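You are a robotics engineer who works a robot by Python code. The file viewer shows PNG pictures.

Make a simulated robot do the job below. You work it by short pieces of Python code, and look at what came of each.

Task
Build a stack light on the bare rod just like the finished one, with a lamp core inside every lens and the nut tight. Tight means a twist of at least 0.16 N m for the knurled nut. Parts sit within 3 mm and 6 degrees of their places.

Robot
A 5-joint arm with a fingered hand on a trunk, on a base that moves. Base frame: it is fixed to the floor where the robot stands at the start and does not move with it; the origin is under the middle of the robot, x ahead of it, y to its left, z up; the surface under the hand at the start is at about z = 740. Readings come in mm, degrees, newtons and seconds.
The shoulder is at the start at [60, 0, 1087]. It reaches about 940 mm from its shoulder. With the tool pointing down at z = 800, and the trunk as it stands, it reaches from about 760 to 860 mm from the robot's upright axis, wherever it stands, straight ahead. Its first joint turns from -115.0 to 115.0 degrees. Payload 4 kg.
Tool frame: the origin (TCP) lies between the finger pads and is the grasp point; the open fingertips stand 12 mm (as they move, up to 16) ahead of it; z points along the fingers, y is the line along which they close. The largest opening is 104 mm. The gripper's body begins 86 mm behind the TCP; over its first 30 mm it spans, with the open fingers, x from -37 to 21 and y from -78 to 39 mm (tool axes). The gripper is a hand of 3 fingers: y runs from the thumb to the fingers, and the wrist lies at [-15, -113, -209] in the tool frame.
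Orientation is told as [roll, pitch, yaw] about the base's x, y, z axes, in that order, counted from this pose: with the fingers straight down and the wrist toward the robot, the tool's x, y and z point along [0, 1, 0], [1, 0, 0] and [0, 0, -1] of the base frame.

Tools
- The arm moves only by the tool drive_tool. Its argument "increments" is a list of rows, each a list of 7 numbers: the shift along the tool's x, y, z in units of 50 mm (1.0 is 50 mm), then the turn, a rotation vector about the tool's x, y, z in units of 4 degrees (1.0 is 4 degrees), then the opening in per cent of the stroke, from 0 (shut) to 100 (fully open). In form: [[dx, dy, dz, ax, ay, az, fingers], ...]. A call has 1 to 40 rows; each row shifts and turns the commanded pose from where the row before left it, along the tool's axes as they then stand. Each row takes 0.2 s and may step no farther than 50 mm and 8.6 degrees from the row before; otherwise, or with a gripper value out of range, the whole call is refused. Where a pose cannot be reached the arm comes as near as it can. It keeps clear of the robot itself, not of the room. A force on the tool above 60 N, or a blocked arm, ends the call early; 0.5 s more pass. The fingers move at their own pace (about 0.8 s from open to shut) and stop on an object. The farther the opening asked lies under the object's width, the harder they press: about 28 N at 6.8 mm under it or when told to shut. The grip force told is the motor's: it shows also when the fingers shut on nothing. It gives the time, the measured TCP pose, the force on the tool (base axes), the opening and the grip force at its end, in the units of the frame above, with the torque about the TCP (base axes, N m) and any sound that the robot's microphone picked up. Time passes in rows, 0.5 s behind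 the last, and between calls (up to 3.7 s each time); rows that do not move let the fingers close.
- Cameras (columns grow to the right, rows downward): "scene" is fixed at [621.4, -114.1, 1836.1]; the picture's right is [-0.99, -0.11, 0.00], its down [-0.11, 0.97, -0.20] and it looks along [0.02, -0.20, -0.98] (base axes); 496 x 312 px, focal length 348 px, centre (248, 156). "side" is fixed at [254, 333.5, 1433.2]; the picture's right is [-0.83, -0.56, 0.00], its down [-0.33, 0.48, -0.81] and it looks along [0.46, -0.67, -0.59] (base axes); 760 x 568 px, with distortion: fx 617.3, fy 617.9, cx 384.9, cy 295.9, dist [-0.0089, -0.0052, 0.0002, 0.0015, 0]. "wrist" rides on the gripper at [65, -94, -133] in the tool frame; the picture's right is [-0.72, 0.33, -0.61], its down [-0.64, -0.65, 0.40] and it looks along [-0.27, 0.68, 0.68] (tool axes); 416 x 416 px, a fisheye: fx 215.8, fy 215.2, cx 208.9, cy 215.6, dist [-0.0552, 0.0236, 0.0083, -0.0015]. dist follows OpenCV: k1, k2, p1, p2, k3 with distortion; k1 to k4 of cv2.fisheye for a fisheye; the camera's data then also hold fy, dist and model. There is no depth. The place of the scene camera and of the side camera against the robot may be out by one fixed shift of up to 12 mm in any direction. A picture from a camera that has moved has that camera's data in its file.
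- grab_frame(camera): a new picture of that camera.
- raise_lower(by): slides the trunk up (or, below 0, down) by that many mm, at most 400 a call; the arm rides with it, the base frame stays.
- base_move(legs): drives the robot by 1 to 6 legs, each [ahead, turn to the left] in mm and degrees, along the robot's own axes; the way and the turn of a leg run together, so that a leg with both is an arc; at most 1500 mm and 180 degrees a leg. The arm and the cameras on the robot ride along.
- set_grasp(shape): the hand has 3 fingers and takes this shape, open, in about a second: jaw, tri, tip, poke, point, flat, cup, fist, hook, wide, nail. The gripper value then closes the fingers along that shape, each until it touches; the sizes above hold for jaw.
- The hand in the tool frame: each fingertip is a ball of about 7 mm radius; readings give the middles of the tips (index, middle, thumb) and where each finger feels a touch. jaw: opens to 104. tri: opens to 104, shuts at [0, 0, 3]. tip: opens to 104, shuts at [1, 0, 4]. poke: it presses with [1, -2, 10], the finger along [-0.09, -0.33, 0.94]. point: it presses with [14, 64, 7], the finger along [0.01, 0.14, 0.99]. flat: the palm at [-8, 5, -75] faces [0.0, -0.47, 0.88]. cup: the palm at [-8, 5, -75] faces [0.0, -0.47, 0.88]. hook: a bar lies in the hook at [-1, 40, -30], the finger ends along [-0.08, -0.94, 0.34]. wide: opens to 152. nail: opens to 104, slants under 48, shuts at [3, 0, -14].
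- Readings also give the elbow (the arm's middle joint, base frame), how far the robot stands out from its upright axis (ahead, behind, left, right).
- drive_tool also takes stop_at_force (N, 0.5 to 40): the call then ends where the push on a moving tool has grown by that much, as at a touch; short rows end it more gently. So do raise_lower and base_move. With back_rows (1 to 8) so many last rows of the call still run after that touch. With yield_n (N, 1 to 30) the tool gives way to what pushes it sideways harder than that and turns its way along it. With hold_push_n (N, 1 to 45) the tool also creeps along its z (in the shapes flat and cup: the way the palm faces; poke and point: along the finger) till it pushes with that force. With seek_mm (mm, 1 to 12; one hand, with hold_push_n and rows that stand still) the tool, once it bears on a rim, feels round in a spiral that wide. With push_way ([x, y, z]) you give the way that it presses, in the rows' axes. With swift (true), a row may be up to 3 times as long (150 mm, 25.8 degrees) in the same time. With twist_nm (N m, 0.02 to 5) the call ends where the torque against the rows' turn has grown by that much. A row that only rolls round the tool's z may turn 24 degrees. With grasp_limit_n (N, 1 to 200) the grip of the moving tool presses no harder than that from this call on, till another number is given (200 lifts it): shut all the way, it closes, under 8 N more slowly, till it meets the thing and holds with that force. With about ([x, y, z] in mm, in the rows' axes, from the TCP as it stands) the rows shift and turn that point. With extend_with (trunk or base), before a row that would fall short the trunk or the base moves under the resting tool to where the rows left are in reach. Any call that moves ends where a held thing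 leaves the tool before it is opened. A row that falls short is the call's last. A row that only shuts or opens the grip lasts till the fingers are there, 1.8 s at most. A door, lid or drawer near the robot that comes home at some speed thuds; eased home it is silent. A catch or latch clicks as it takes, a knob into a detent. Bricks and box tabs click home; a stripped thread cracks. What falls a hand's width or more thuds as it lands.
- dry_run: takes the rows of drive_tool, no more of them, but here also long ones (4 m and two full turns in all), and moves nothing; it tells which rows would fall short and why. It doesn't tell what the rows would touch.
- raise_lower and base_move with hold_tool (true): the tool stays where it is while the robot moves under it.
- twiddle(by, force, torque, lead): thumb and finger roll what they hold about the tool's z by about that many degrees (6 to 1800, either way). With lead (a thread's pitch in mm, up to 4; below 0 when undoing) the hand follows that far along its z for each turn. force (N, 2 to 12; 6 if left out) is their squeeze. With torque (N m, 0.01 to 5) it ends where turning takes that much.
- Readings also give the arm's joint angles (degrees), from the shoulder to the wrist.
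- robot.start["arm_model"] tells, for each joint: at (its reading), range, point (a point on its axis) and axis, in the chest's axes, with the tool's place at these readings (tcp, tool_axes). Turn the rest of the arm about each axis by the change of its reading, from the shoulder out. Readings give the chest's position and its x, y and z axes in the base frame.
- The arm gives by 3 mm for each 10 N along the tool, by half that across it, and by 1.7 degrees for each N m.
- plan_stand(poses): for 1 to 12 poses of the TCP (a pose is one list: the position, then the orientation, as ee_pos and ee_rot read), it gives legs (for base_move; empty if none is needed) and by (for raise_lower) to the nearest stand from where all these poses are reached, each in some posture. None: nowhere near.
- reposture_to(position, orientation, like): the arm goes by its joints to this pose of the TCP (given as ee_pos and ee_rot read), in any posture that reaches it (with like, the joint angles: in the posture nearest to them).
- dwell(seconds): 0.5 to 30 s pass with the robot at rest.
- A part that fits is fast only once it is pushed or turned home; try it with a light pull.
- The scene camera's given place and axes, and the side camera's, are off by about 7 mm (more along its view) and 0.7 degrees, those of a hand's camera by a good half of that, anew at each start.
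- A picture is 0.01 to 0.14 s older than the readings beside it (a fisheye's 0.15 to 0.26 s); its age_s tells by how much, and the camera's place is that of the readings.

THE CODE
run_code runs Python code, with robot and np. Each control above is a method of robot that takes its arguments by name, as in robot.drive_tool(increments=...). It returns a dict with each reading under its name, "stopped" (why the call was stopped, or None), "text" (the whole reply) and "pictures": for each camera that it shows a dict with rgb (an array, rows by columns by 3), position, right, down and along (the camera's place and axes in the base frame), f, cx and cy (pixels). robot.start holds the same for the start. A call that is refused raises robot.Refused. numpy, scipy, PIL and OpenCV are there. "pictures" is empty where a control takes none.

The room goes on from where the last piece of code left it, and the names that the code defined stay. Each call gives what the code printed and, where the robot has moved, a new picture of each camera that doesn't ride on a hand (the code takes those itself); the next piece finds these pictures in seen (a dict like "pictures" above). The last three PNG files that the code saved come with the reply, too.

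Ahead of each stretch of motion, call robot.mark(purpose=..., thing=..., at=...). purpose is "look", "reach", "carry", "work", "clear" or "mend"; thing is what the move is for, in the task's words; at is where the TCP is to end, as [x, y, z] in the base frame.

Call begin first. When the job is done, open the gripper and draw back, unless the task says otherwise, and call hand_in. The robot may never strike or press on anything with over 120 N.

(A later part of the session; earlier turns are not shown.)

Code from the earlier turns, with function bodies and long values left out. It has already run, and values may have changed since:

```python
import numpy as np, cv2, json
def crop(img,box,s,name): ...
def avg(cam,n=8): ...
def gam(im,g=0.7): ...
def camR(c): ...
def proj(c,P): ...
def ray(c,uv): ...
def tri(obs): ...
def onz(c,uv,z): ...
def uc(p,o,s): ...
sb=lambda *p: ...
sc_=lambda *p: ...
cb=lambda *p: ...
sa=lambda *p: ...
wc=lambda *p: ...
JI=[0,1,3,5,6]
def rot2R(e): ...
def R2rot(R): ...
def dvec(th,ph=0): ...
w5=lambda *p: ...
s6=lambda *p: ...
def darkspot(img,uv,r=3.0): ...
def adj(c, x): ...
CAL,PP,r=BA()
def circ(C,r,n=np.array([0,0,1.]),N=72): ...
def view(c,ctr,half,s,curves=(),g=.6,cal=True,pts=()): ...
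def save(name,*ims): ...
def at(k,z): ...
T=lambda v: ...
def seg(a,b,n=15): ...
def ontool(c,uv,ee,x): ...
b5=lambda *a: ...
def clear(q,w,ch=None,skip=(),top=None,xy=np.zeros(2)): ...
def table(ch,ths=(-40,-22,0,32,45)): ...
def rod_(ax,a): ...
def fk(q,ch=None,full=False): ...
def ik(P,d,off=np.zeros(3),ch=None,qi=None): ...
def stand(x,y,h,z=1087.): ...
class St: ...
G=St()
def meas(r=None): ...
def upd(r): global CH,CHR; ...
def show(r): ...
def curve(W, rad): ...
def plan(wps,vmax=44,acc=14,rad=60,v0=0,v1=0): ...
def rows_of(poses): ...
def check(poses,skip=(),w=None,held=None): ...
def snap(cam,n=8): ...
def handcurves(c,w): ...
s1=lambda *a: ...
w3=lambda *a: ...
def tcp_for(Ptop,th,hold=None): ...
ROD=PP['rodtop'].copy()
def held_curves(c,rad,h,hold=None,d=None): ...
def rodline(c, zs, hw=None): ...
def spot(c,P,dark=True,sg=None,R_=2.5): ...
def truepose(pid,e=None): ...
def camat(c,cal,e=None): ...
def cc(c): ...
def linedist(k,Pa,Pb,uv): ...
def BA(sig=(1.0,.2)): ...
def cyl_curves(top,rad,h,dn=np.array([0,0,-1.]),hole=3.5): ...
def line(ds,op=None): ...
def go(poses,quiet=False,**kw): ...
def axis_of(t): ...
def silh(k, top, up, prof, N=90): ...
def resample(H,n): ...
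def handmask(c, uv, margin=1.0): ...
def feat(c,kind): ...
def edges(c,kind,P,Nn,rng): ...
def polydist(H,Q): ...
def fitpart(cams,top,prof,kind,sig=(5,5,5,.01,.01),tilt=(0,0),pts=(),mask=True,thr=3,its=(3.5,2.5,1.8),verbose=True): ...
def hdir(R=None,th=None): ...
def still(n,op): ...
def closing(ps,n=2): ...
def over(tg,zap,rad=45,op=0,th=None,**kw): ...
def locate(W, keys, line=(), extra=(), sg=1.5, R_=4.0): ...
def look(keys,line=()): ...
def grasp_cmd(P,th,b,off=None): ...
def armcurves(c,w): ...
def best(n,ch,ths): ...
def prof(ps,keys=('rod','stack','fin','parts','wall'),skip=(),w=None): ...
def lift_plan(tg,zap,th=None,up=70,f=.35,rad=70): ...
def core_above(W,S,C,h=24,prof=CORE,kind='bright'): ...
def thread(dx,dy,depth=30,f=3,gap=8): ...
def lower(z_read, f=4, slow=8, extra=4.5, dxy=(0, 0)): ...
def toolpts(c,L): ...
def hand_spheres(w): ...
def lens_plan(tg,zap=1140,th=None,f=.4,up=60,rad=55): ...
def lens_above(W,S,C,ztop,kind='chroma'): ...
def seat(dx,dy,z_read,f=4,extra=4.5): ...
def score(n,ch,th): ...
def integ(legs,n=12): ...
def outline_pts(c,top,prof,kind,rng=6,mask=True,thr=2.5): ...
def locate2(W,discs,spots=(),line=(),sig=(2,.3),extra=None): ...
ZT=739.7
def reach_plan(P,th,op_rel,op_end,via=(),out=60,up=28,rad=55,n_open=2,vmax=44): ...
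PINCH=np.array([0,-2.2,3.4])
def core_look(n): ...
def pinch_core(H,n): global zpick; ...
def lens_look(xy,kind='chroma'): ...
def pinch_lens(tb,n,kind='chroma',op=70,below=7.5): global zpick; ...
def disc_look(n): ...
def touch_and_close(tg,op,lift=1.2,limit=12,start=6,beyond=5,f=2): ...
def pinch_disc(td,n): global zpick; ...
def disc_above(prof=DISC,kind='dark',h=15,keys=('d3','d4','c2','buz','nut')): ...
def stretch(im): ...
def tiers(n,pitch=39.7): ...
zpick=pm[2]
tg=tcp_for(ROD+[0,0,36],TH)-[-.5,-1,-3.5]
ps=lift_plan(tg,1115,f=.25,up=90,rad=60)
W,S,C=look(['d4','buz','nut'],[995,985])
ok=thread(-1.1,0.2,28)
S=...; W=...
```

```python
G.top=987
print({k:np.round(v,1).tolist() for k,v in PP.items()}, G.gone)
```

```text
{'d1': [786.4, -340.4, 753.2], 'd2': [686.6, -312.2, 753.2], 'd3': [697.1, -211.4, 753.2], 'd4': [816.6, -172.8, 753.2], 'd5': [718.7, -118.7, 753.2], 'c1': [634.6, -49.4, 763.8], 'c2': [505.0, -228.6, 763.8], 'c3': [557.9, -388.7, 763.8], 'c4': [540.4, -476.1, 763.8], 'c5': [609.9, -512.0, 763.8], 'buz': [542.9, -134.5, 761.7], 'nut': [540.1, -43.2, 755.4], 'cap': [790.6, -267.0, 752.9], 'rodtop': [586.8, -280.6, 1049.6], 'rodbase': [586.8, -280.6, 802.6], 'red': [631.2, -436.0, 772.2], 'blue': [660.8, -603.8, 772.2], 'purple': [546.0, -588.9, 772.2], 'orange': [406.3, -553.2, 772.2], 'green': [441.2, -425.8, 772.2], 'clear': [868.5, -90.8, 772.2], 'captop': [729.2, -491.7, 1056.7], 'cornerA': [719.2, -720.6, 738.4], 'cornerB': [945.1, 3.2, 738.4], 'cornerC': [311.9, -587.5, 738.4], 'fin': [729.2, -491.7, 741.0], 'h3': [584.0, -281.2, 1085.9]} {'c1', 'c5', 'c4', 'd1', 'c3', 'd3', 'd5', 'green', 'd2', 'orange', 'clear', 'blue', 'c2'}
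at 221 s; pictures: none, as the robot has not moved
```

```python
Lr=np.array([631.4,-437.2])
for th in (-20,-26,-30,-34,-38,-42):
    for ph in (0,-8,-15,8):
        out=[]
        for z in (ZT+25,ZT+65,ZT+130,ZT+220):
            p_,R_,q,e=ik(np.r_[Lr,z],dvec(th,ph),off=PINCH)
            c=clear(q,75,skip=G.gone|{'red'},top=987)
            out.append((round(e,1),round(c['stack']),round(c['rod']),round(c['fin'])))
        print(th,ph,out,q.round())
```

```text
-20 0 [(np.float64(0.0), 7, 32, 56), (np.float64(0.0), 11, 32, 56), (np.float64(0.0), 40, 36, 56), (np.float64(0.0), 85, 74, 56)] [59. 55. 56. 27. 31.]
-20 -8 [(np.float64(0.0), 5, 30, 54), (np.float64(0.0), 5, 30, 54), (np.float64(0.0), 17, 30, 54), (np.float64(0.0), 80, 53, 54)] [59. 52. 65. 14. 27.]
-20 -15 [(np.float64(0.0), -11, 14, 52), (np.float64(0.0), -11, 14, 52), (np.float64(0.0), -5, 14, 52), (np.float64(0.0), 69, 30, 52)] [59. 50. 72.  3. 24.]
-20 8 [(np.float64(0.0), 8, 33, 60), (np.float64(0.0), 22, 33, 60), (np.float64(0.0), 55, 42, 60), (np.float64(0.0), 87, 90, 60)] [59. 61. 44. 41. 37.]
-26 0 [(np.float64(0.0), 10, 35, 61), (np.float64(0.0), 10, 35, 61), (np.float64(0.0), 33, 35, 61), (np.float64(0.0), 84, 67, 61)] [59. 53. 62. 21. 39.]
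-26 -8 [(np.float64(0.0), 3, 28, 58), (np.float64(0.0), 3, 28, 58), (np.float64(0.0), 16, 28, 58), (np.float64(0.0), 75, 52, 58)] [59. 51. 69.  9. 34.]
-26 -15 [(np.float64(0.0), -13, 12, 57), (np.float64(0.0), -13, 12, 57), (np.float64(0.0), -6, 12, 57), (np.float64(0.0), 63, 29, 57)] [59. 50. 75. -2. 30.]
-26 8 [(np.float64(0.0), 11, 36, 65), (np.float64(0.0), 18, 36, 65), (np.float64(0.0), 46, 42, 65), (np.float64(0.0), 88, 80, 65)] [59. 57. 53. 33. 46.]
-30 0 [(np.float64(0.0), 11, 36, 64), (np.float64(0.0), 11, 36, 64), (np.float64(0.0), 28, 36, 64), (np.float64(0.0), 81, 62, 64)] [59. 52. 65. 16. 44.]
-30 -8 [(np.float64(0.0), 0, 25, 61), (np.float64(0.0), 0, 25, 61), (np.float64(0.0), 14, 25, 61), (np.float64(0.0), 69, 49, 61)] [59. 50. 72.  5. 38.]
-30 -15 [(np.float64(0.0), -15, 10, 59), (np.float64(0.0), -15, 10, 59), (np.float64(0.0), -7, 10, 59), (np.float64(0.0), 58, 27, 59)] [59. 49. 77. -5. 34.]
-30 8 [(np.float64(0.0), 13, 38, 68), (np.float64(0.0), 15, 38, 68), (np.float64(0.0), 39, 39, 68), (np.float64(0.0), 87, 73, 68)] [59. 55. 58. 28. 51.]
-34 0 [(np.float64(0.0), 13, 38, 66), (np.float64(0.0), 13, 38, 66), (np.float64(0.0), 24, 38, 66), (np.float64(0.0), 74, 57, 66)] [59. 51. 69. 12. 48.]
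-34 -8 [(np.float64(0.0), -3, 22, 63), (np.float64(0.0), -3, 22, 63), (np.float64(0.0), 12, 22, 63), (np.float64(0.0), 64, 46, 63)] [59. 50. 74.  1. 42.]
-34 -15 [(np.float64(0.0), -19, 6, 62), (np.float64(0.0), -19, 6, 62), (np.float64(0.0), -8, 6, 62), (np.float64(0.0), 54, 25, 62)] [59. 49. 78. -9. 38.]
-34 8 [(np.float64(0.0), 13, 38, 71), (np.float64(0.0), 13, 38, 71), (np.float64(0.0), 33, 38, 71), (np.float64(0.0), 83, 66, 71)] [60. 53. 63. 22. 55.]
-38 0 [(np.float64(0.0), 12, 37, 69), (np.float64(0.0), 12, 37, 69), (np.float64(0.0), 20, 37, 69), (np.float64(0.0), 68, 53, 69)] [60. 50. 72.  7. 52.]
-38 -8 [(np.float64(0.0), -7, 18, 66), (np.float64(0.0), -7, 18, 66), (np.float64(0.0), 8, 18, 66), (np.float64(0.0), 58, 42, 66)] [59. 49. 77. -3. 46.]
-38 -15 [(np.float64(0.0), -22, 3, 64), (np.float64(0.0), -22, 3, 64), (np.float64(0.0), -10, 3, 64), (np.float64(0.0), 49, 21, 64)] [ 59.  49.  80. -12.  42.]
-38 8 [(np.float64(0.0), 14, 39, 73), (np.float64(0.0), 14, 39, 73), (np.float64(0.0), 27, 39, 73), (np.float64(0.0), 76, 60, 73)] [60. 52. 67. 17. 60.]
-42 0 [(np.float64(0.0), 7, 32, 71), (np.float64(0.0), 7, 32, 71), (np.float64(0.0), 18, 32, 71), (np.float64(0.0), 61, 49, 71)] [60. 50. 75.  2. 56.]
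-42 -8 [(np.float64(0.0), -11, 14, 68), (np.float64(0.0), -11, 14, 68), (np.float64(0.0), 4, 14, 68), (np.float64(0.0), 52, 38, 68)] [59. 49. 79. -8. 50.]
-42 -15 [(np.float64(0.0), -23, -1, 66), (np.float64(0.0), -23, -1, 66), (np.float64(0.0), -14, -1, 66), (np.float64(0.0), 44, 17, 66)] [ 59.  49.  82. -16.  45.]
-42 8 [(np.float64(0.0), 16, 41, 74), (np.float64(0.0), 16, 41, 74), (np.float64(0.0), 22, 41, 74), (np.float64(0.0), 68, 55, 74)] [60. 51. 71. 11. 63.]
at 221 s; pictures: none, as the robot has not moved
```

```python
TH=-32
def parts_clear(q,w,top):
    p_,R_,pts=fk(q,None,True);H=hand_spheres(w);C=p_+H[:,:3]@R_.T;r=H[:,3]
    fa=np.linspace(pts[3],pts[2],10);C=np.vstack([C,fa]);r=np.r_[r,np.linspace(42,55,10)]
    dh=np.maximum(np.hypot(*(C[:,:2]-ROD[:2]).T)-28,-5);dz=C[:,2]-top
    d=np.where(dz>0,np.hypot(np.maximum(dh,0),dz),dh)-r
    for i in np.argsort(d)[:8]: print(i,len(H),H[i].round() if i<len(H) else 'forearm',C[i].round(),d[i].round(1))
p_,R_,q,e=ik(np.r_[Lr,ZT+25],dvec(TH),off=PINCH);parts_clear(q,75,987);print(q)
hd=hdir(R_);print('hd',hd)
b=np.array([1,-.5,-3.])
pre=grasp_cmd(np.r_[Lr,ZT+65]-hd*10,TH,b)
ps=reach_plan(pre,TH,46,72,via=[(np.r_[pre[:2]-hd[:2]*22,930],TH,72)],out=62,up=22)
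check(ps);prof(ps)
```

```text
52 52 forearm [ 514. -318.  937.] 11.9
45 52 [ -15. -113. -209.   41.] [ 514. -318.  937.] 12.9
44 52 [ -15. -102. -194.   39.] [ 521. -330.  924.] 14.7
53 52 forearm [ 497. -291.  961.] 18.5
43 52 [ -15.  -91. -179.   38.] [ 528. -342.  911.] 18.8
46 52 [  69. -102. -141.   18.] [ 620. -336.  924.] 19.1
48 52 [  52.  -95. -145.   11.] [ 604. -342.  918.] 25.0
42 52 [ -15.  -79. -164.   36.] [ 536. -354.  898.] 25.0
[59.41255451 72.51719102 60.78559994 -0.66912061 46.06185787]
hd [ 0.99771262 -0.06759832  0.        ]
13 rows {'rod': (12, 1), 'fin': (77, 12), 'wall': (166, 12), 'stack': (-8, 0), 'parts': (31, 12)} maxrot 0.87
[ 581. -282.  981.] -26 46 {'rod': 12, 'stack': -8}
[ 581. -282.  981.] -26 46 {'rod': 12, 'stack': -8}
[ 575. -282.  984.] -26 46 {'rod': 20, 'stack': -4}
[ 556. -285.  990.] -26 46 {'rod': 30, 'stack': 5}
[ 536. -307.  991.] -27 50 {'rod': 39, 'stack': 14}
[ 548. -342.  976.] -28 56 {'rod': 33, 'stack': 8}
[ 565. -376.  960.] -30 61 {'stack': 23}
[ 582. -408.  941.] -31 67 {'rod': 34}
[ 598. -431.  910.] -32 71 {'rod': 29}
[ 608. -437.  870.] -32 72 {'rod': 34, 'stack': 30}
[ 614. -438.  837.] -32 72 {'rod': 36, 'stack': 12}
[ 617. -438.  817.] -32 72 {'rod': 38, 'stack': 13, 'parts': 37}
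[ 618. -438.  811.] -32 72 {'rod': 38, 'stack': 13, 'parts': 31}
at 221 s; pictures: none, as the robot has not moved
```

```python
def overlay(c,ctr,half,s,q=None,w=None):
    q=np.array(G.last['joint angles'])[JI] if q is None else q
    im=view(c,ctr,half,s,g=.5);x0,y0,s=view.o;k=cc(c)
    p_,R_,pts=fk(q,None,True);pm,Rm=meas();H=hand_spheres(w or G.last['opening']);C=pm+H[:,:3]@Rm.T;r=H[:,3]
    fa=np.linspace(pts[3],pts[2],10)+(pm-p_);C=np.vstack([C,fa]);r=np.r_[r,np.linspace(42,55,10)]
    for P,rr in list(zip(C,r))[40:57]:
        d=P-np.array(k['position']);d/=np.linalg.norm(d);a=np.cross(d,[0,0,1]);a/=np.linalg.norm(a);bb=np.cross(d,a)
        an=np.linspace(0,2*np.pi,50)[:,None];u=(proj(k,P+rr*(np.cos(an)*a+np.sin(an)*bb))-[x0,y0]+.5)*s-.5
        for w_ in u: cv2.circle(im,tuple(np.round(w_*16).astype(int)),12,(0,255,0),-1,cv2.LINE_AA,4)
    return im
S=snap('side');C=snap('scene');pm,Rm=meas();wp=pm+Rm@[-15,-113,-209]
save('a.png',overlay(C,wp,60,7),overlay(S,wp,130,3.2))
```

```text
at 221 s; pictures: a.png
```

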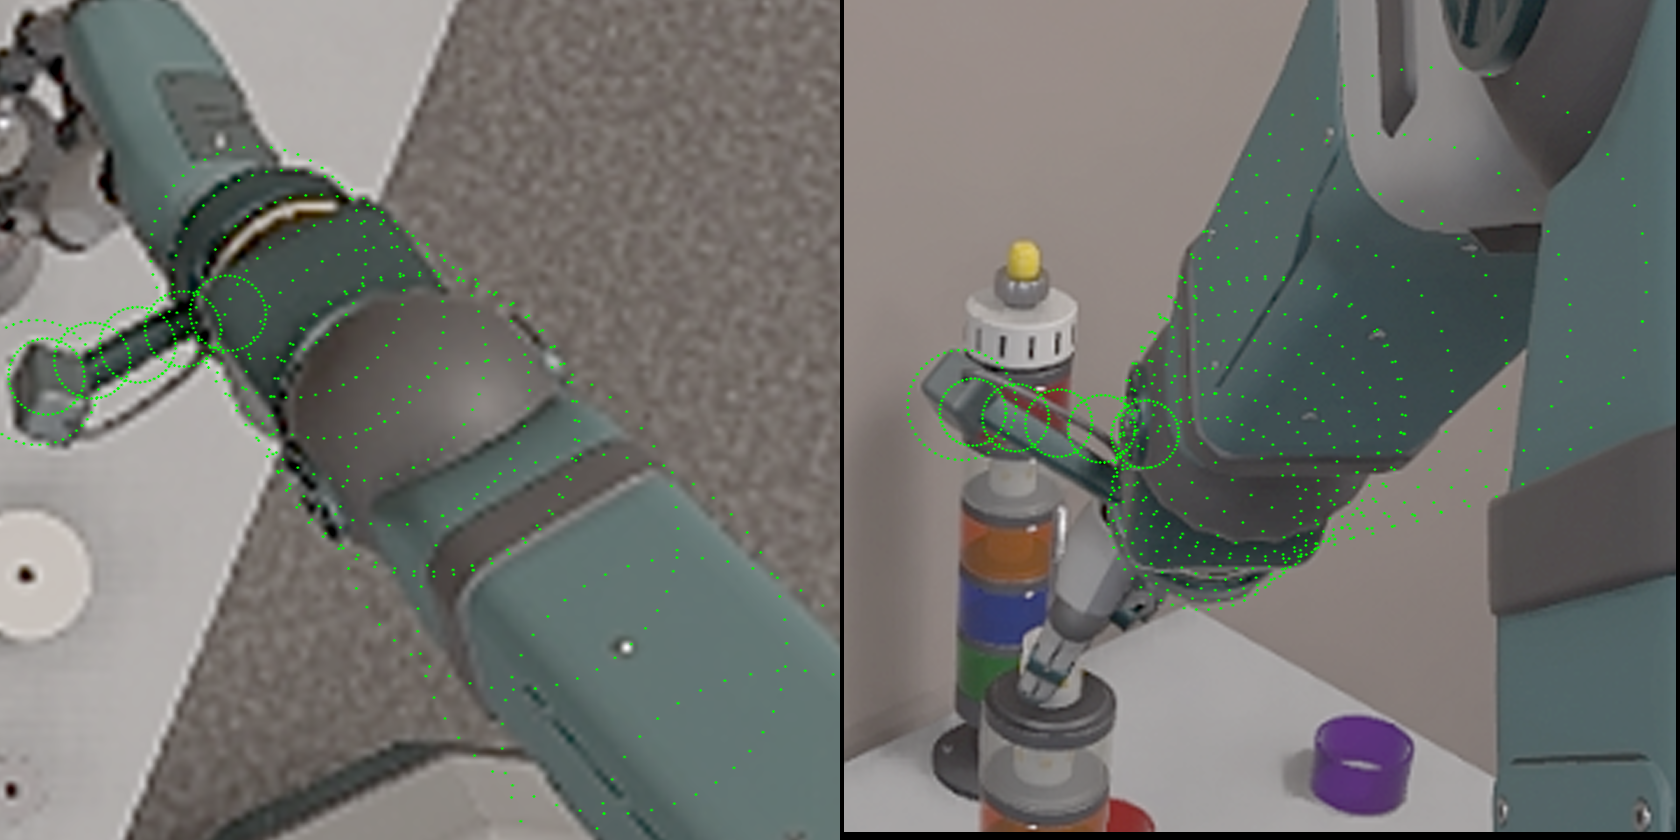

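```python
pre=grasp_cmd(np.r_[Lr,ZT+78]-hd*7,TH,b)
ps=reach_plan(pre,TH,46,72,via=[(np.r_[pre[:2]-hd[:2]*22,965],TH,72)],out=62,up=25,rad=50)
o=check(ps);prof(ps)
assert min(clear(x[3],x[2]*1.04,skip=G.gone,top=G.top)['stack'] for x in ps[6:])>12 and o['rod'][0]>=10
robot.mark(purpose='reach',thing='red lens',at=[float(x) for x in pre])
r=go(ps)
tb,W=lens_look(Lr)
S=snap('side');C=snap('scene');pm,Rm=meas();wp=pm+Rm@[-15,-113,-209]
save('b.png',overlay(C,wp,50,8),overlay(S,wp,110,3.6))
```

```text
14 rows {'rod': (12, 1), 'fin': (74, 13), 'wall': (163, 13), 'stack': (-8, 0), 'parts': (43, 13)} maxrot 0.79
[ 581. -282.  981.] -26 46 {'rod': 12, 'stack': -8}
[ 581. -282.  981.] -26 46 {'rod': 12, 'stack': -8}
[ 576. -282.  984.] -26 46 {'rod': 20, 'stack': -4}
[ 558. -284.  991.] -26 46 {'rod': 29, 'stack': 4}
[ 536. -300.  999.] -27 48 {'rod': 40, 'stack': 17}
[ 545. -335.  993.] -28 54 {'rod': 32, 'stack': 8}
[ 563. -368.  984.] -29 60 {'rod': 42, 'stack': 17}
[ 580. -400.  975.] -31 66 {'stack': 43}
[ 597. -427.  954.] -32 70 {}
[ 607. -437.  918.] -32 72 {'rod': 39}
[ 613. -438.  879.] -32 72 {'rod': 36, 'stack': 36}
[ 618. -438.  848.] -32 72 {'rod': 38, 'stack': 18}
[ 620. -438.  830.] -32 72 {'rod': 39, 'stack': 14}
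[ 621. -438.  824.] -32 72 {'rod': 40, 'stack': 15, 'parts': 43}
{'t': 225.3, 'stopped': None, 'ee_pos': [623.9, -438.9, 822.1], 'ee_rot': [31.7, 0.3, -94.2], 'force': [0.2, 0.4, -0.6], 'torque': [0.04, 0.0, -0.01], 'opening': 77.0, 'finger_force': 0.0, 'fingertips': [[-0.1, 45.7, 4.2], [-9.0, -3.8, -47.1], [-0.3, -44.7, 3.5]], 'joint angles': [59.7, 65.0, 0.0, 65.9, 0.0, 2.2, 46.1], 'chest position': [133.1, 210.3, 1086.6]}
   ["joints allow a turn about the tool's z of: [0.0, 0.0]"]
   meas-cmd [ 2.4 -0.6 -1.5] [0.32 0.28 0.14]
top [ 633.  -435.4  772.2] tilt [ 0. -0.] edge bias [0.05] n [38] sd [0.24 0.34 0.3  0.01 0.01] cost 3.0
known [ 631.4 -437.2]
at 225 s; pictures: scene, side, a.png, b.png
```

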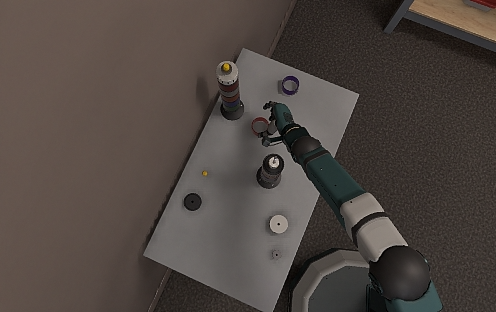

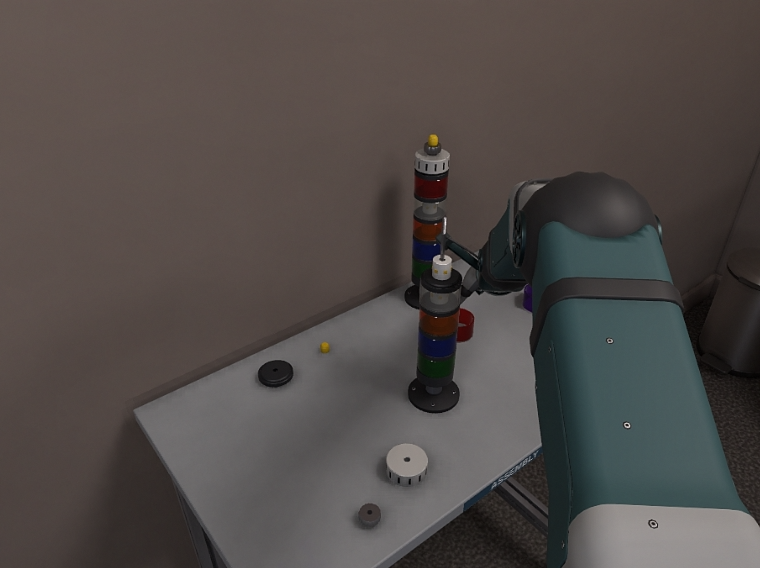

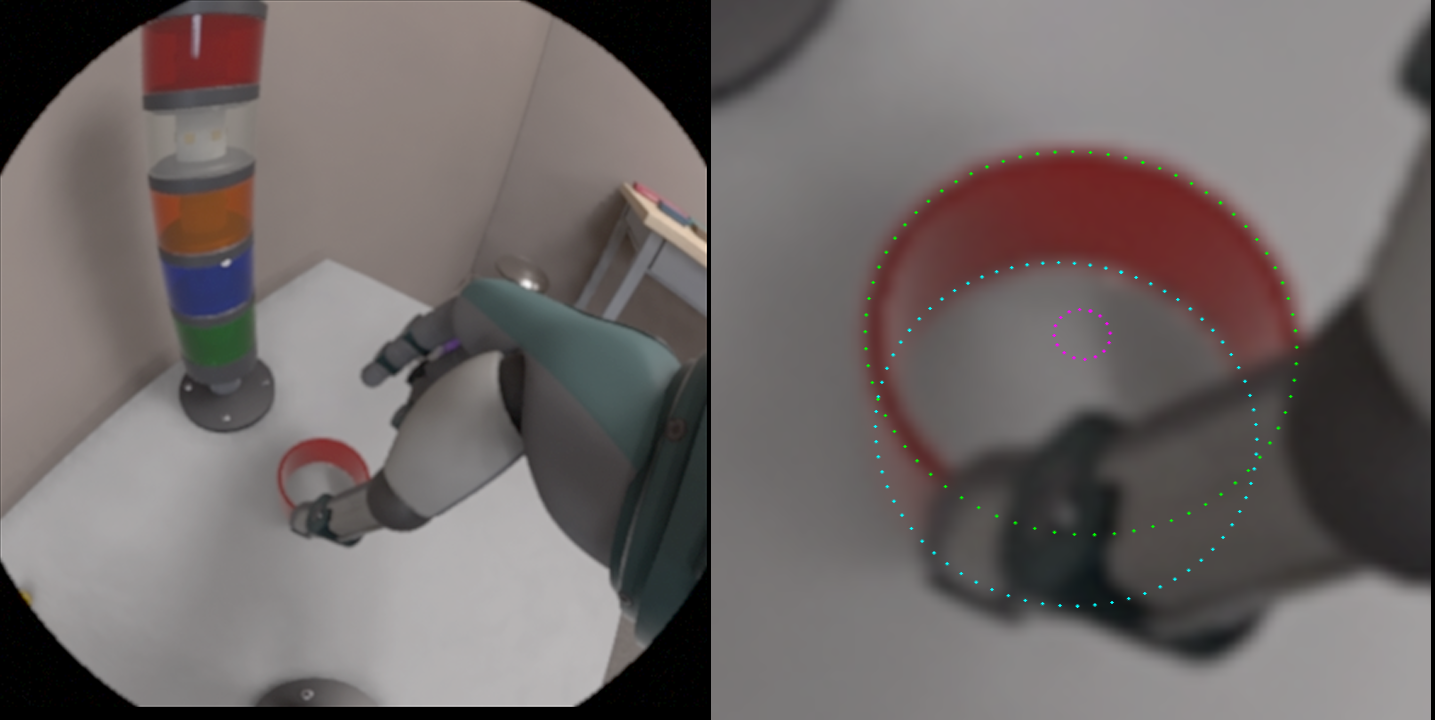

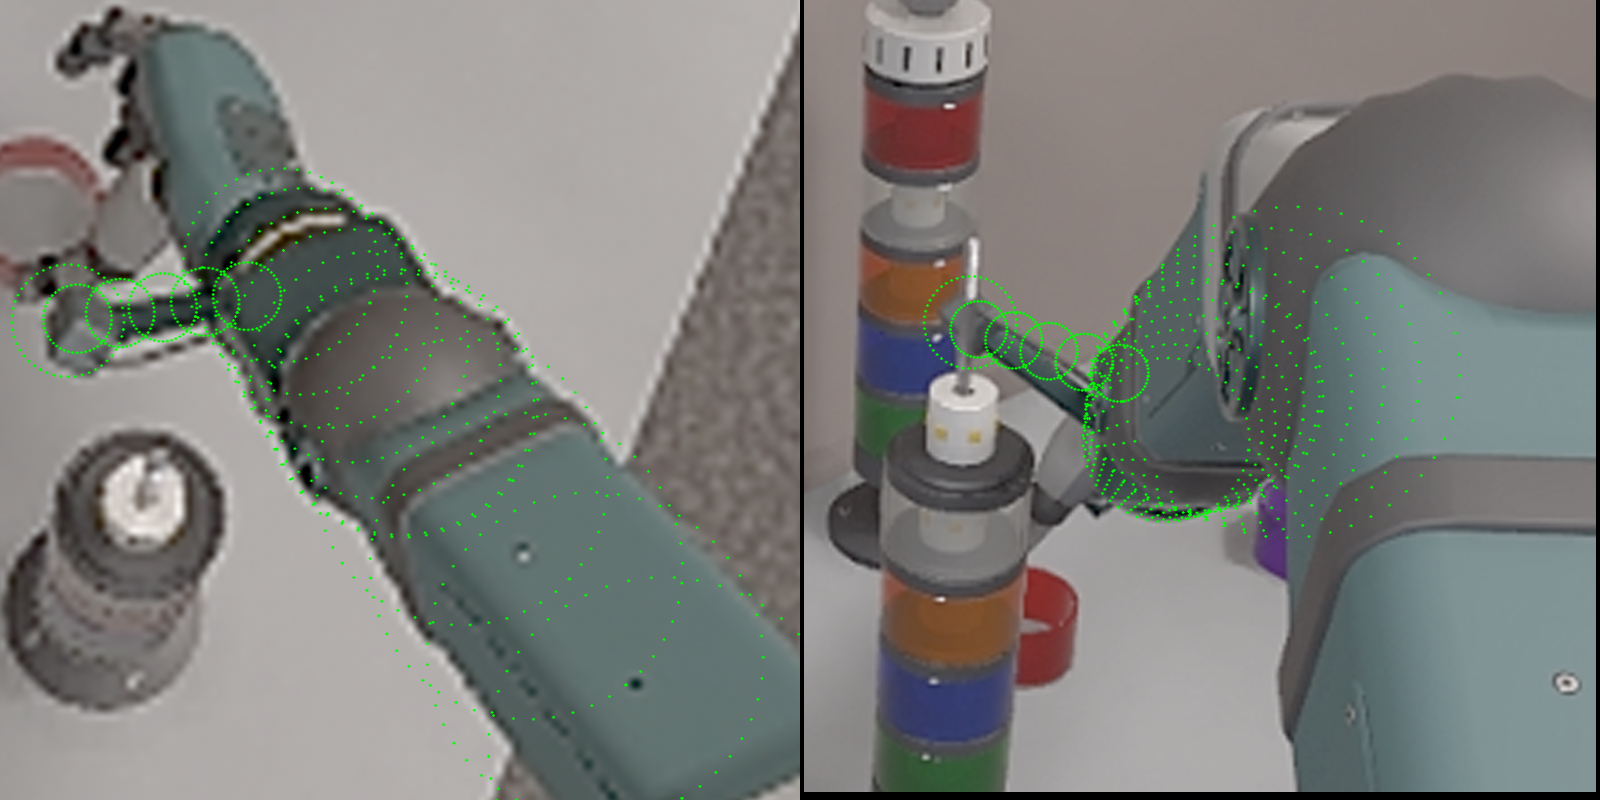

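```python
b_=meas()[0]-G.p;tg=grasp_cmd(tb-[0,0,7.5],G.th,b_)
ps=plan([(tg+[0,0,20],G.th,70),(tg,G.th,70)],acc=10);prof(ps,skip=('red',))
robot.mark(purpose='reach',thing='red lens',at=[float(x) for x in tg])
W=pinch_lens(tb,'red')
S=snap('side');C=snap('scene');pm,Rm=meas();wp=pm+Rm@[-15,-113,-209]
save('b.png',overlay(C,wp,50,8),view(W,(208,208),208,1.9,g=.6))
```

```text
[ 622. -438.  819.] -32 72 {'rod': 40, 'stack': 15}
[ 625. -438.  807.] -32 71 {'rod': 40, 'stack': 15}
[ 628. -437.  786.] -32 70 {'rod': 37, 'stack': 12}
[ 629. -437.  773.] -32 70 {'rod': 37, 'stack': 12}
[ 629. -437.  769.] -32 70 {'rod': 37, 'stack': 12}
{'t': 228.6, 'stopped': None, 'ee_pos': [631.4, -436.5, 766.9], 'ee_rot': [31.6, 0.2, -93.7], 'force': [-0.2, -0.6, 0.3], 'torque': [0.02, 0.03, 0.0], 'opening': 47.4, 'finger_force': 10.2, 'fingertips': [[0.1, 28.9, 4.2], [-9.6, -4.3, -53.0], [0.2, -34.4, 2.8]], 'joint angles': [59.2, 72.6, 0.0, 60.6, 0.0, -0.1, 46.0], 'chest position': [133.1, 210.4, 1086.6]}
   ['mean force: [-0.14, 0.07, 0.05]', 'touch: [[0.5, 25.6, 4.2], -, [-1.8, -29.1, 2.5]]', "joints allow a turn about the tool's z of: [0.0, 0.0]"]
   meas-cmd [ 2.8  0.3 -2.2] [0.23 0.39 0.13]
top [ 632.4 -433.2  772.2] tilt [0. 0.] edge bias [0.05] n [27] sd [0.34 0.35 0.3  0.01 0.01] cost 2.7
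hold: seen [ 3.4 -3.4 -4.1] from tips [ 4.5 -2.8 -3.4]
at 229 s; pictures: scene, side, b.png
```

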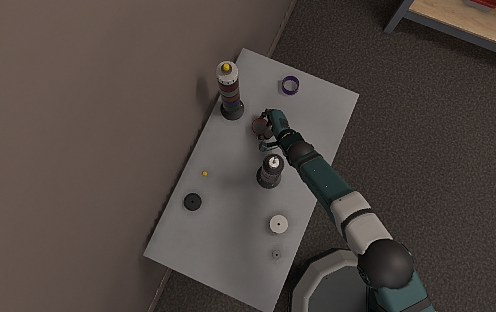

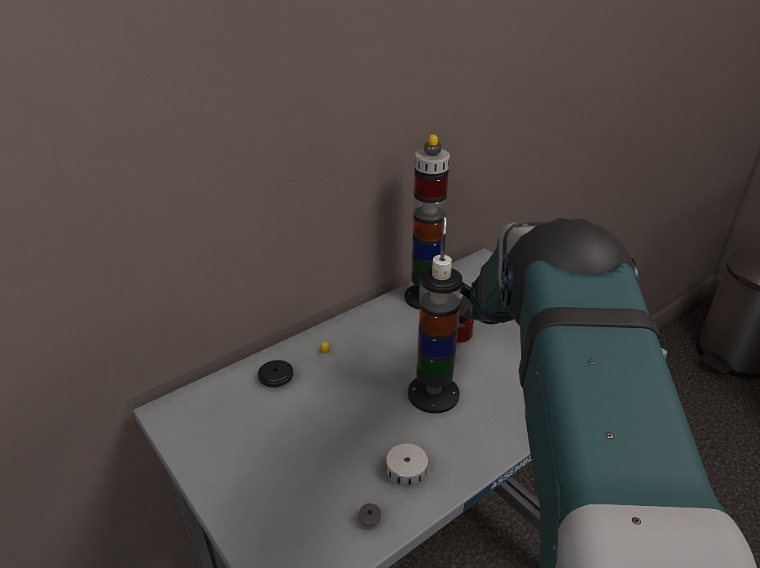

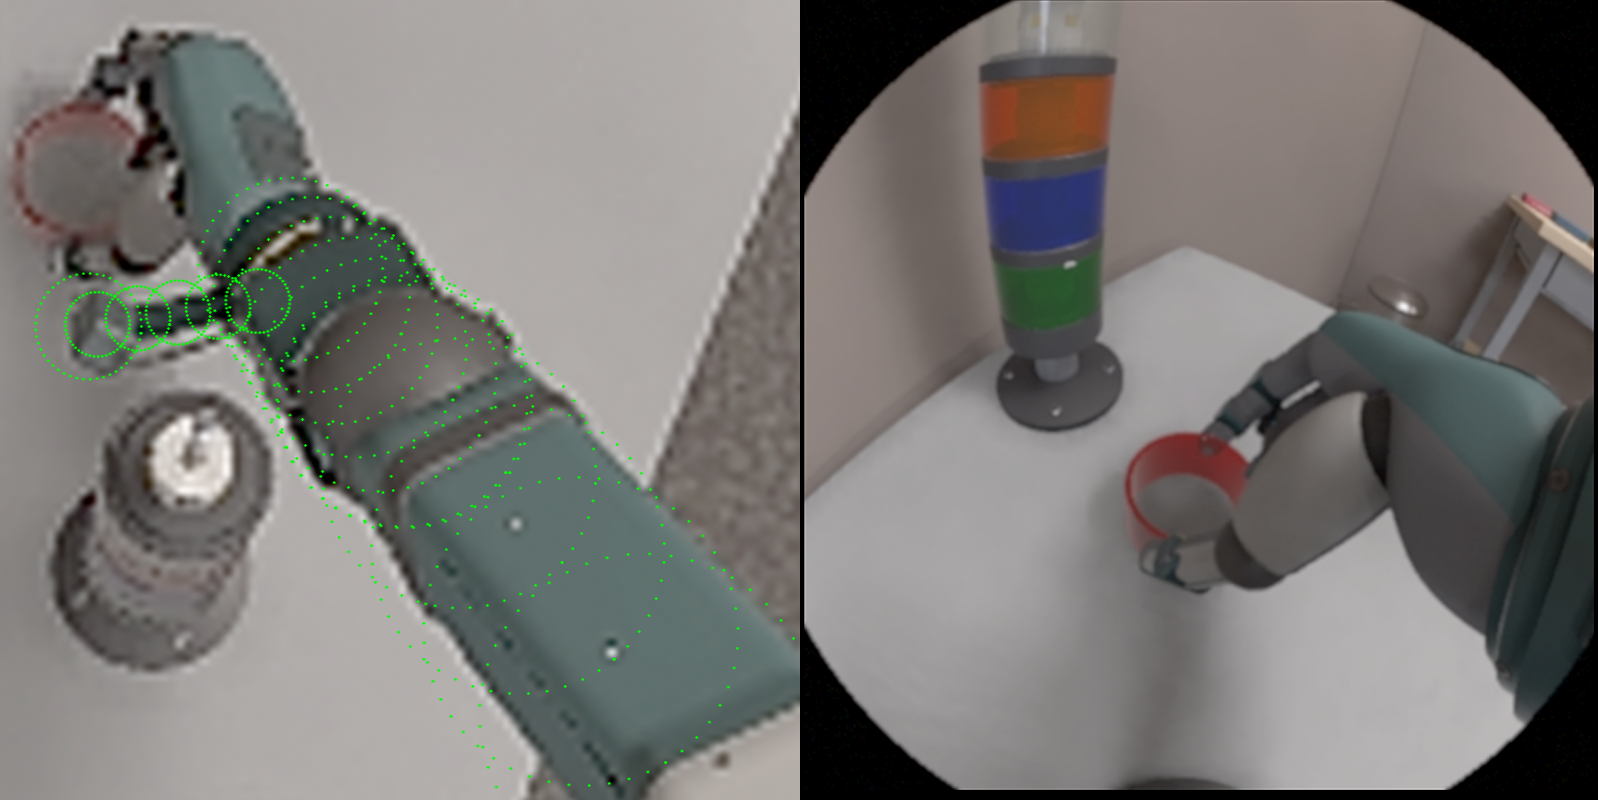

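```python
BL=np.array([1.5,-1,-2.6])
tg=tcp_for(np.r_[ROD[:2],1000],TH)-BL;tg[2]=zpick+219.5+11-BL[2]
ps=plan([(G.p+[-4,0,230],TH,0),(np.r_[G.p[:2]*.6+tg[:2]*.4,1135],TH,0),(np.r_[tg[:2],1135],TH,0),(tg,TH,0)],rad=55)
o=check(ps,held=(28,28));
for x in ps:
    c=clear(x[3],50,skip=G.gone,top=G.top);print(x[0].round(),{k:round(c[k]) for k in ('rod','stack','fin')},'dh',np.hypot(*(x[0]-ROD)[:2]).round(),'bottom',round(x[0][2]-30))
```

```text
17 rows {'rod': (-6, 14), 'fin': (74, 0), 'wall': (166, 1), 'stack': (2, 16), 'parts': (100, 0), 'held-rod': (-27, 16), 'held-fin': (59, 0)} maxrot 0.27
[ 628. -437.  776.] {'rod': 37, 'stack': 12, 'fin': 67} dh 162.0 bottom 746
[ 628. -437.  796.] {'rod': 37, 'stack': 12, 'fin': 68} dh 162.0 bottom 766
[ 628. -437.  829.] {'rod': 37, 'stack': 14, 'fin': 68} dh 161.0 bottom 799
[ 627. -437.  871.] {'rod': 38, 'stack': 25, 'fin': 69} dh 161.0 bottom 841
[ 626. -437.  913.] {'rod': 42, 'stack': 45, 'fin': 70} dh 161.0 bottom 883
[ 625. -437.  954.] {'rod': 56, 'stack': 71, 'fin': 71} dh 161.0 bottom 924
[ 624. -432.  996.] {'rod': 74, 'stack': 86, 'fin': 73} dh 155.0 bottom 966
[ 621. -420. 1036.] {'rod': 91, 'stack': 89, 'fin': 80} dh 143.0 bottom 1006
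[ 617. -403. 1074.] {'rod': 86, 'stack': 101, 'fin': 99} dh 126.0 bottom 1044
[ 612. -383. 1110.] {'rod': 83, 'stack': 121, 'fin': 128} dh 105.0 bottom 1080
[ 603. -349. 1132.] {'rod': 79, 'stack': 135, 'fin': 161} dh 71.0 bottom 1102
[ 592. -310. 1132.] {'rod': 70, 'stack': 134, 'fin': 194} dh 30.0 bottom 1102
[ 585. -285. 1101.] {'rod': 45, 'stack': 104, 'fin': 202} dh 5.0 bottom 1071
[ 584. -283. 1060.] {'rod': 19, 'stack': 62, 'fin': 194} dh 4.0 bottom 1030
[ 584. -283. 1027.] {'rod': 13, 'stack': 29, 'fin': 192} dh 4.0 bottom 997
[ 584. -283. 1007.] {'rod': 13, 'stack': 9, 'fin': 192} dh 4.0 bottom 977
[ 584. -283. 1000.] {'rod': 13, 'stack': 3, 'fin': 192} dh 4.0 bottom 970
at 229 s; pictures: none, as the robot has not moved
```

```python
robot.mark(purpose='carry',thing='red lens onto the stack',at=[float(x) for x in tg])
r=go(ps)
W,S,C=look(['d4','buz','nut'],[1030,1020])
res=lens_above(W,S,C,r['ee_pos'][2]-zpick+ZT+32.5)
```

```text
{'t': 232.5, 'stopped': None, 'ee_pos': [585.6, -284.9, 998.4], 'ee_rot': [31.7, 0.3, -90.0], 'force': [0.5, 0.4, -1.0], 'torque': [0.01, -0.04, 0.01], 'opening': 47.2, 'finger_force': 10.1, 'fingertips': [[0.1, 28.9, 4.2], [-9.2, -3.2, -58.8], [0.5, -34.3, 3.1]], 'joint angles': [55.4, 25.3, 0.0, 106.4, 0.0, 1.3, 46.1], 'chest position': [133.1, 210.5, 1086.6]}
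   ['touch: [[-0.1, 24.9, 4.6], -, [-0.3, -29.0, 3.1]]', "joints allow a turn about the tool's z of: [0.0, 0.0]"]
   meas-cmd [ 1.7 -2.2 -1.6] [0.3  0.3  0.01]
pose 25 err [-0.17 -0.34 -0.02 -0.02 -0.06 -0.  ] true-cmd [ 1.5 -2.6 -1.6] ['d4', 'buz'] 2 res [-0.   0.  -0.  -0.1  4.7 -0.7]
guess-rod [ 0.  -1.6] 1003.7 expected top 1003.7
top [ 585.8 -278.  1003.6] tilt [-1.2 -1.2] edge bias [-0.8] n [31] sd [0.36 0.83 0.73 1.07 2.02] cost 4.1
  bottom-rod [-0.3  3.3]
top [ 586.5 -281.1  998.2] tilt [-2.1  1.4] edge bias [0.04] n [58] sd [1.65 3.07 2.24 1.   1.46] cost 12.7
  bottom-rod [ 0.9 -1.3]
top [ 586.3 -280.5  998.6] tilt [-1.4  0.5] edge bias [0.1  0.07] n [29, 58] sd [0.49 0.81 0.67 0.72 1.13] cost 17.0
  bottom-rod [ 0.4 -0.1]
at 232 s; pictures: scene, side, a.png
```

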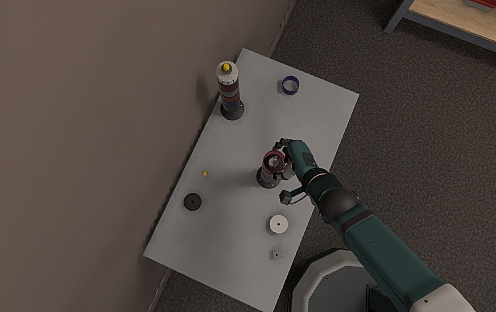

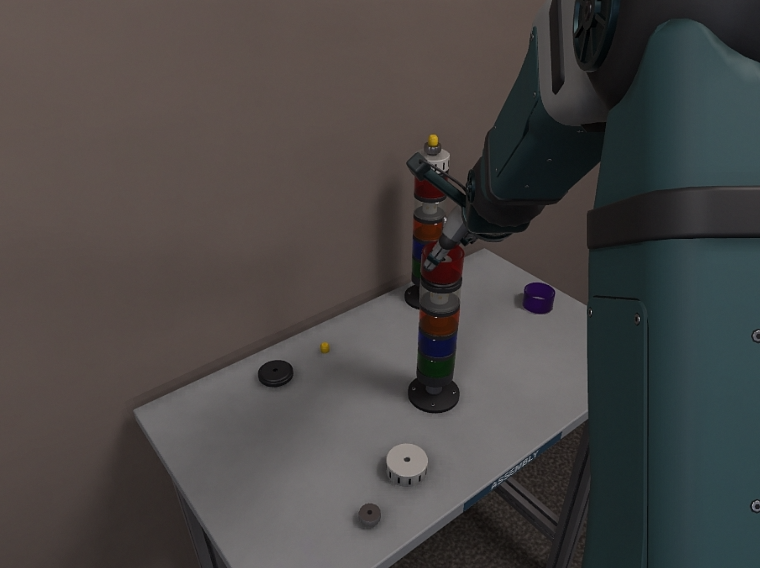

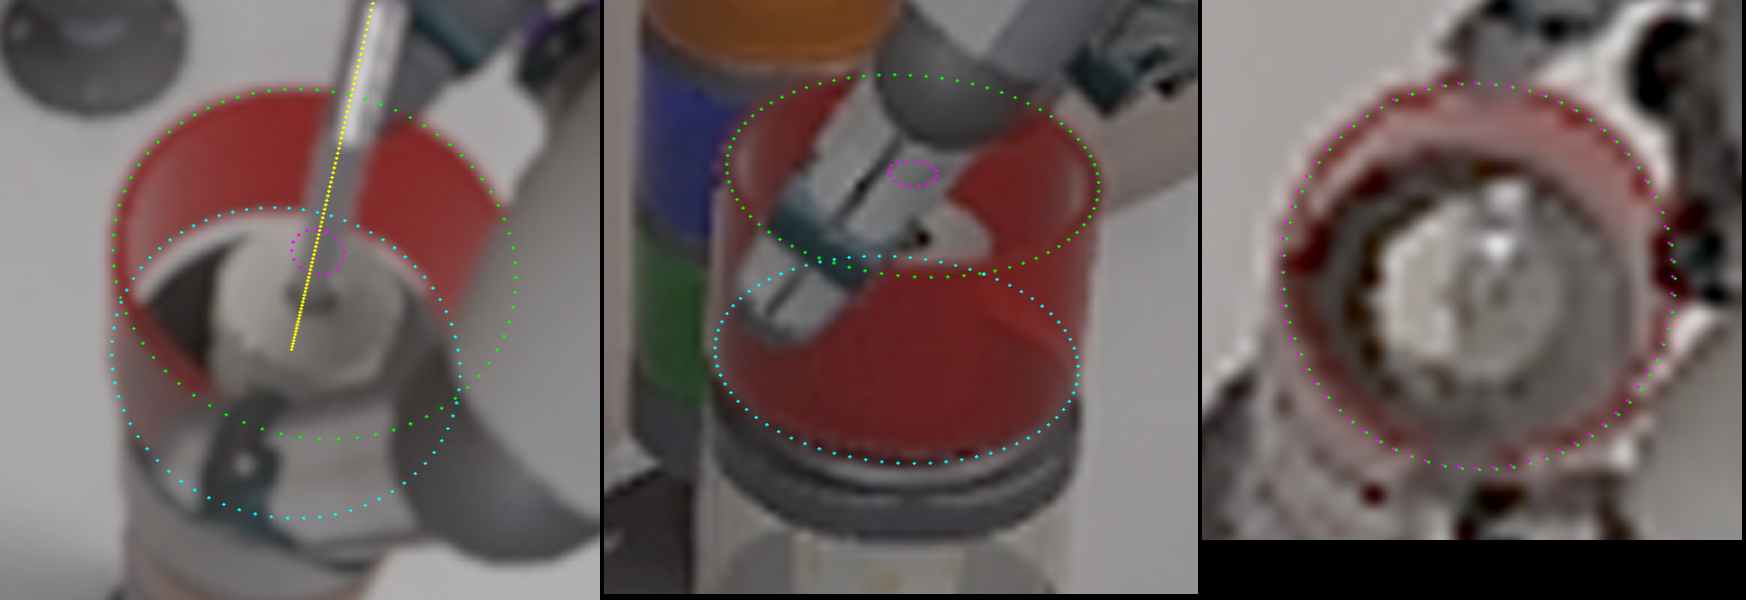

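```python
robot.mark(purpose='carry',thing='red lens onto its seat',at=[585.,-284.,float(zpick+221)])
r=seat(0,0.4,zpick+221,extra=5.5)
S=snap('side');W=snap('wrist');C=snap('scene')
t=np.r_[ROD[:2],994]
cv=cyl_curves(t,27.3,32.5)[:3]
save('a.png',view(S,t-[0,0,25],(36,44),10,g=.6),view(S,t-[0,0,25],(36,44),10,[cv[0],cv[2]],g=.6),view(W,t-[0,0,15],50,5,g=.6))
```

```text
{'t': 234.3, 'stopped': "stopped in row 7: the force on the tool changed by as much as was asked; the commanded pose now lies on the row's line, as far along as the tool got", 'ee_pos': [585.5, -283.6, 991.1], 'ee_rot': [31.8, 0.3, -89.9], 'force': [-0.4, 0.8, 2.4], 'torque': [-0.04, -0.03, -0.01], 'opening': 47.2, 'finger_force': 9.7, 'fingertips': [[0.1, 28.9, 4.2], [-9.2, -3.2, -58.8], [0.0, -35.5, 3.2]], 'joint angles': [55.4, 26.1, 0.0, 106.8, 0.0, 0.1, 46.1], 'chest position': [133.0, 210.7, 1086.6]}
   ['touch: [[-0.5, 24.0, 3.9], -, [0.1, -30.1, 3.7]]', "joints allow a turn about the tool's z of: [0.0, 0.0]", "stopped in row 7: the force on the tool changed by as much as was asked; the commanded pose now lies on the row's line, as far along as the tool got"]
   meas-cmd [ 1.7 -2.2 -1.6] [0.3  0.2  0.06]
   seated at 991.1 expected 987.9
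at 234 s; pictures: scene, side, a.png
```

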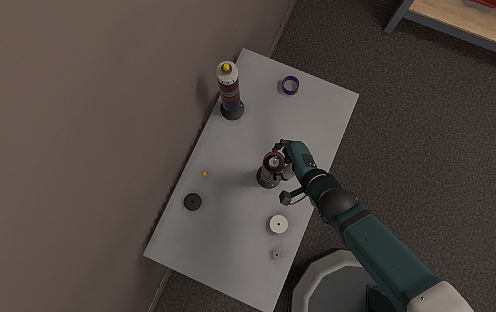

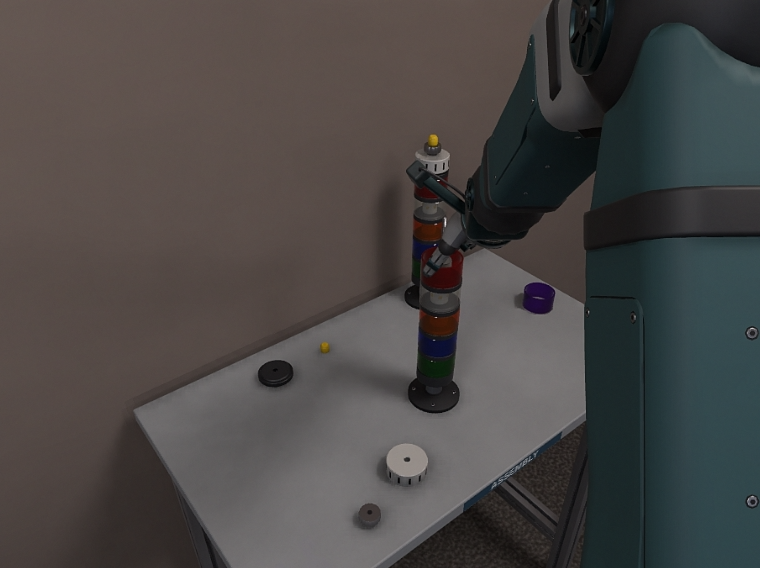

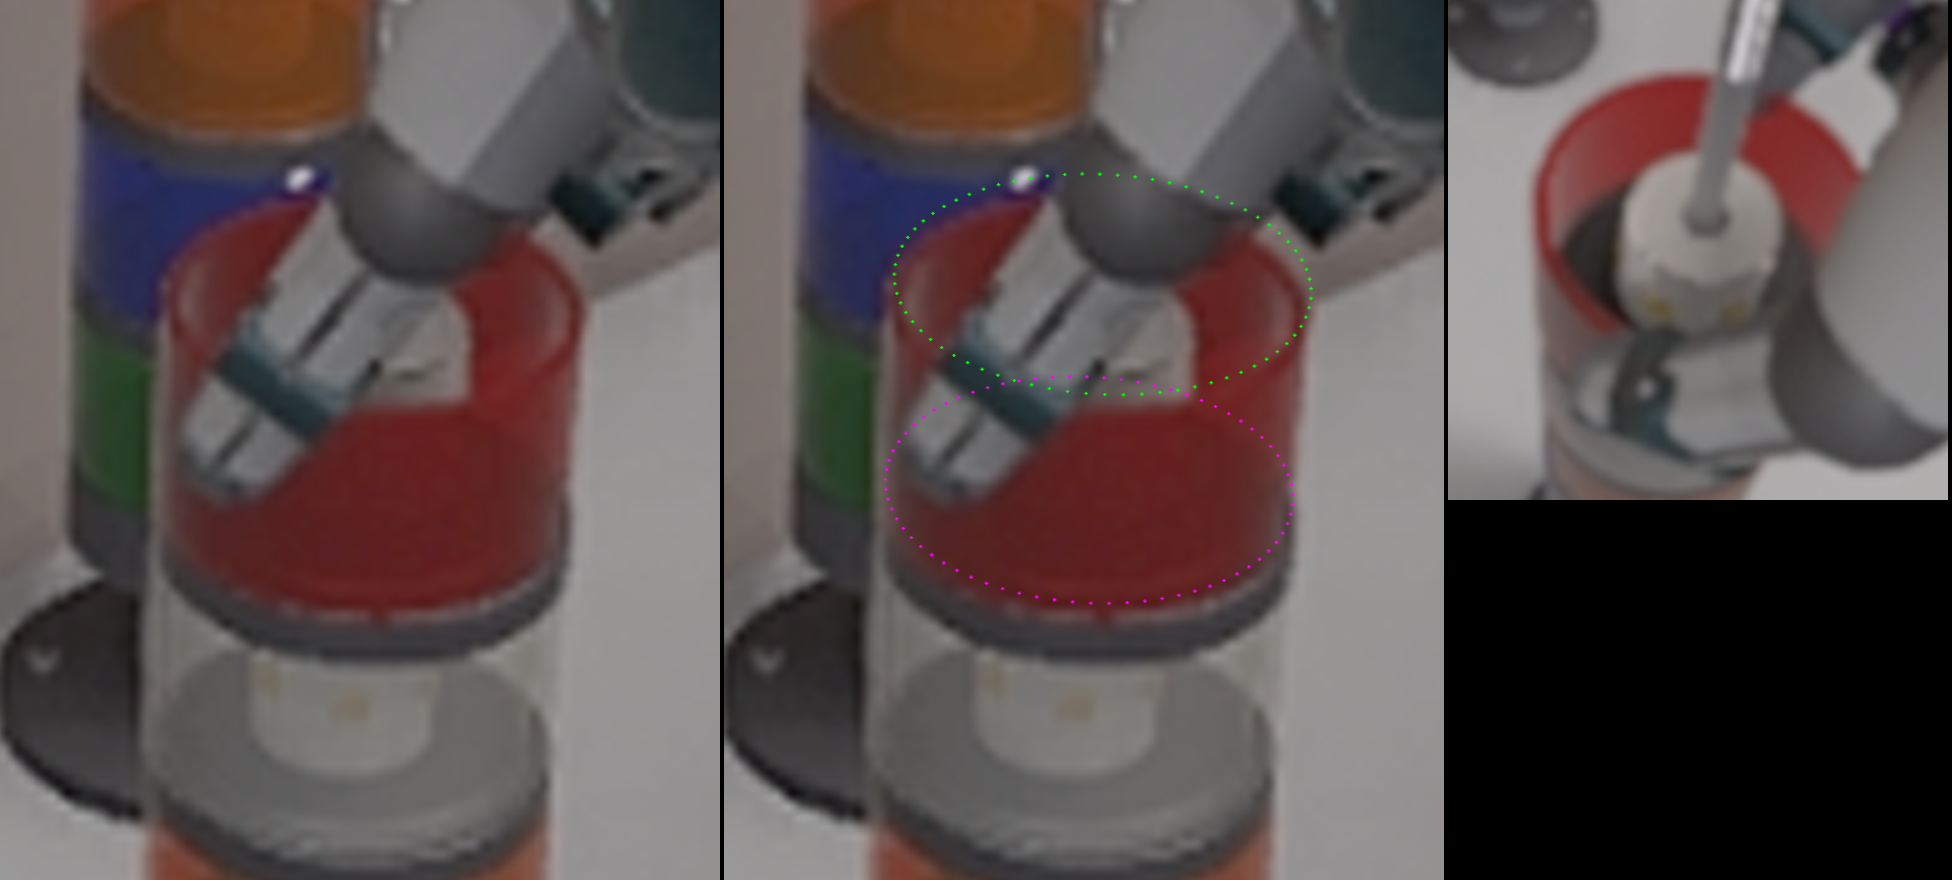

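```python
G.top=992
TH=-24;b=np.array([.5,-1,-3.5])
pre=grasp_cmd([817,-172,ZT+50],TH,b)
G.op=74
ps=still(2,74)+plan([(G.p-hdir()*14+[0,0,40],G.th,74),(np.r_[G.p[:2]-hdir()[:2]*8,1108],-28,72),(np.r_[pre[:2]*.8+G.p[:2]*.2,1085],TH,68),(pre+[0,0,90],TH,68),(pre,TH,68)],rad=55)
check(ps);prof(ps)
```

```text
19 rows {'rod': (11, 0), 'fin': (180, 1), 'wall': (44, 18), 'stack': (6, 1), 'parts': (35, 18)} maxrot 1.26
[ 584. -281.  993.] -32 74 {'rod': 11, 'stack': 6}
[ 584. -281.  993.] -32 74 {'rod': 11, 'stack': 6}
[ 582. -281.  999.] -32 74 {'rod': 16, 'stack': 9}
[ 576. -281. 1019.] -32 74 {'rod': 21, 'stack': 22}
[ 572. -281. 1053.] -31 73 {'rod': 29}
[ 580. -279. 1091.] -29 72 {}
[ 616. -264. 1103.] -27 71 {}
[ 655. -246. 1099.] -26 70 {}
[ 694. -229. 1094.] -26 70 {}
[ 733. -212. 1088.] -25 69 {}
[ 766. -197. 1067.] -24 68 {}
[ 783. -189. 1028.] -24 68 {}
[ 793. -184.  986.] -24 68 {}
[ 803. -180.  944.] -24 68 {}
[ 811. -176.  902.] -24 68 {}
[ 816. -174.  858.] -24 68 {'wall': 44}
[ 816. -174.  824.] -24 68 {'wall': 44}
[ 816. -174.  803.] -24 68 {'parts': 41, 'wall': 44}
[ 816. -174.  796.] -24 68 {'parts': 35, 'wall': 44}
at 234 s; pictures: none, as the robot has not moved
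```

```python
robot.mark(purpose='reach',thing='last disc',at=[float(x) for x in pre])
r=go(ps)
td,W=disc_look('d4')
S=snap('side');t=np.r_[ROD[:2],991.5]
save('b.png',view(S,t-[0,0,35],(36,54),8,g=.6),view(S,t-[0,0,35],(36,54),8,tiers(5)[-4:-1],g=.6))
```

```text
{'t': 239.2, 'stopped': None, 'ee_pos': [819.0, -174.7, 794.3], 'ee_rot': [24.1, 0.3, -62.8], 'force': [0.0, 0.2, 0.0], 'torque': [0.0, -0.01, -0.02], 'opening': 75.4, 'finger_force': 0.0, 'fingertips': [[0.4, 41.7, 4.8], [-9.7, -4.4, -47.0], [0.1, -41.8, 2.9]], 'joint angles': [34.9, 62.2, 0.0, 74.4, 0.0, 0.5, 36.8], 'chest position': [133.2, 210.5, 1086.6]}
   ["joints allow a turn about the tool's z of: [0.0, 0.0]"]
   meas-cmd [ 2.7 -1.1 -2. ] [ 0.31  0.05 -0.16]
top [ 816.8 -172.4  754. ] tilt [-0.  0.] edge bias [-0.25] n [42] sd [0.27 0.18 0.3  0.01 0.01] cost 1.8
known [ 816.6 -172.8  753.2]
at 239 s; pictures: scene, side, a.png, b.png
```

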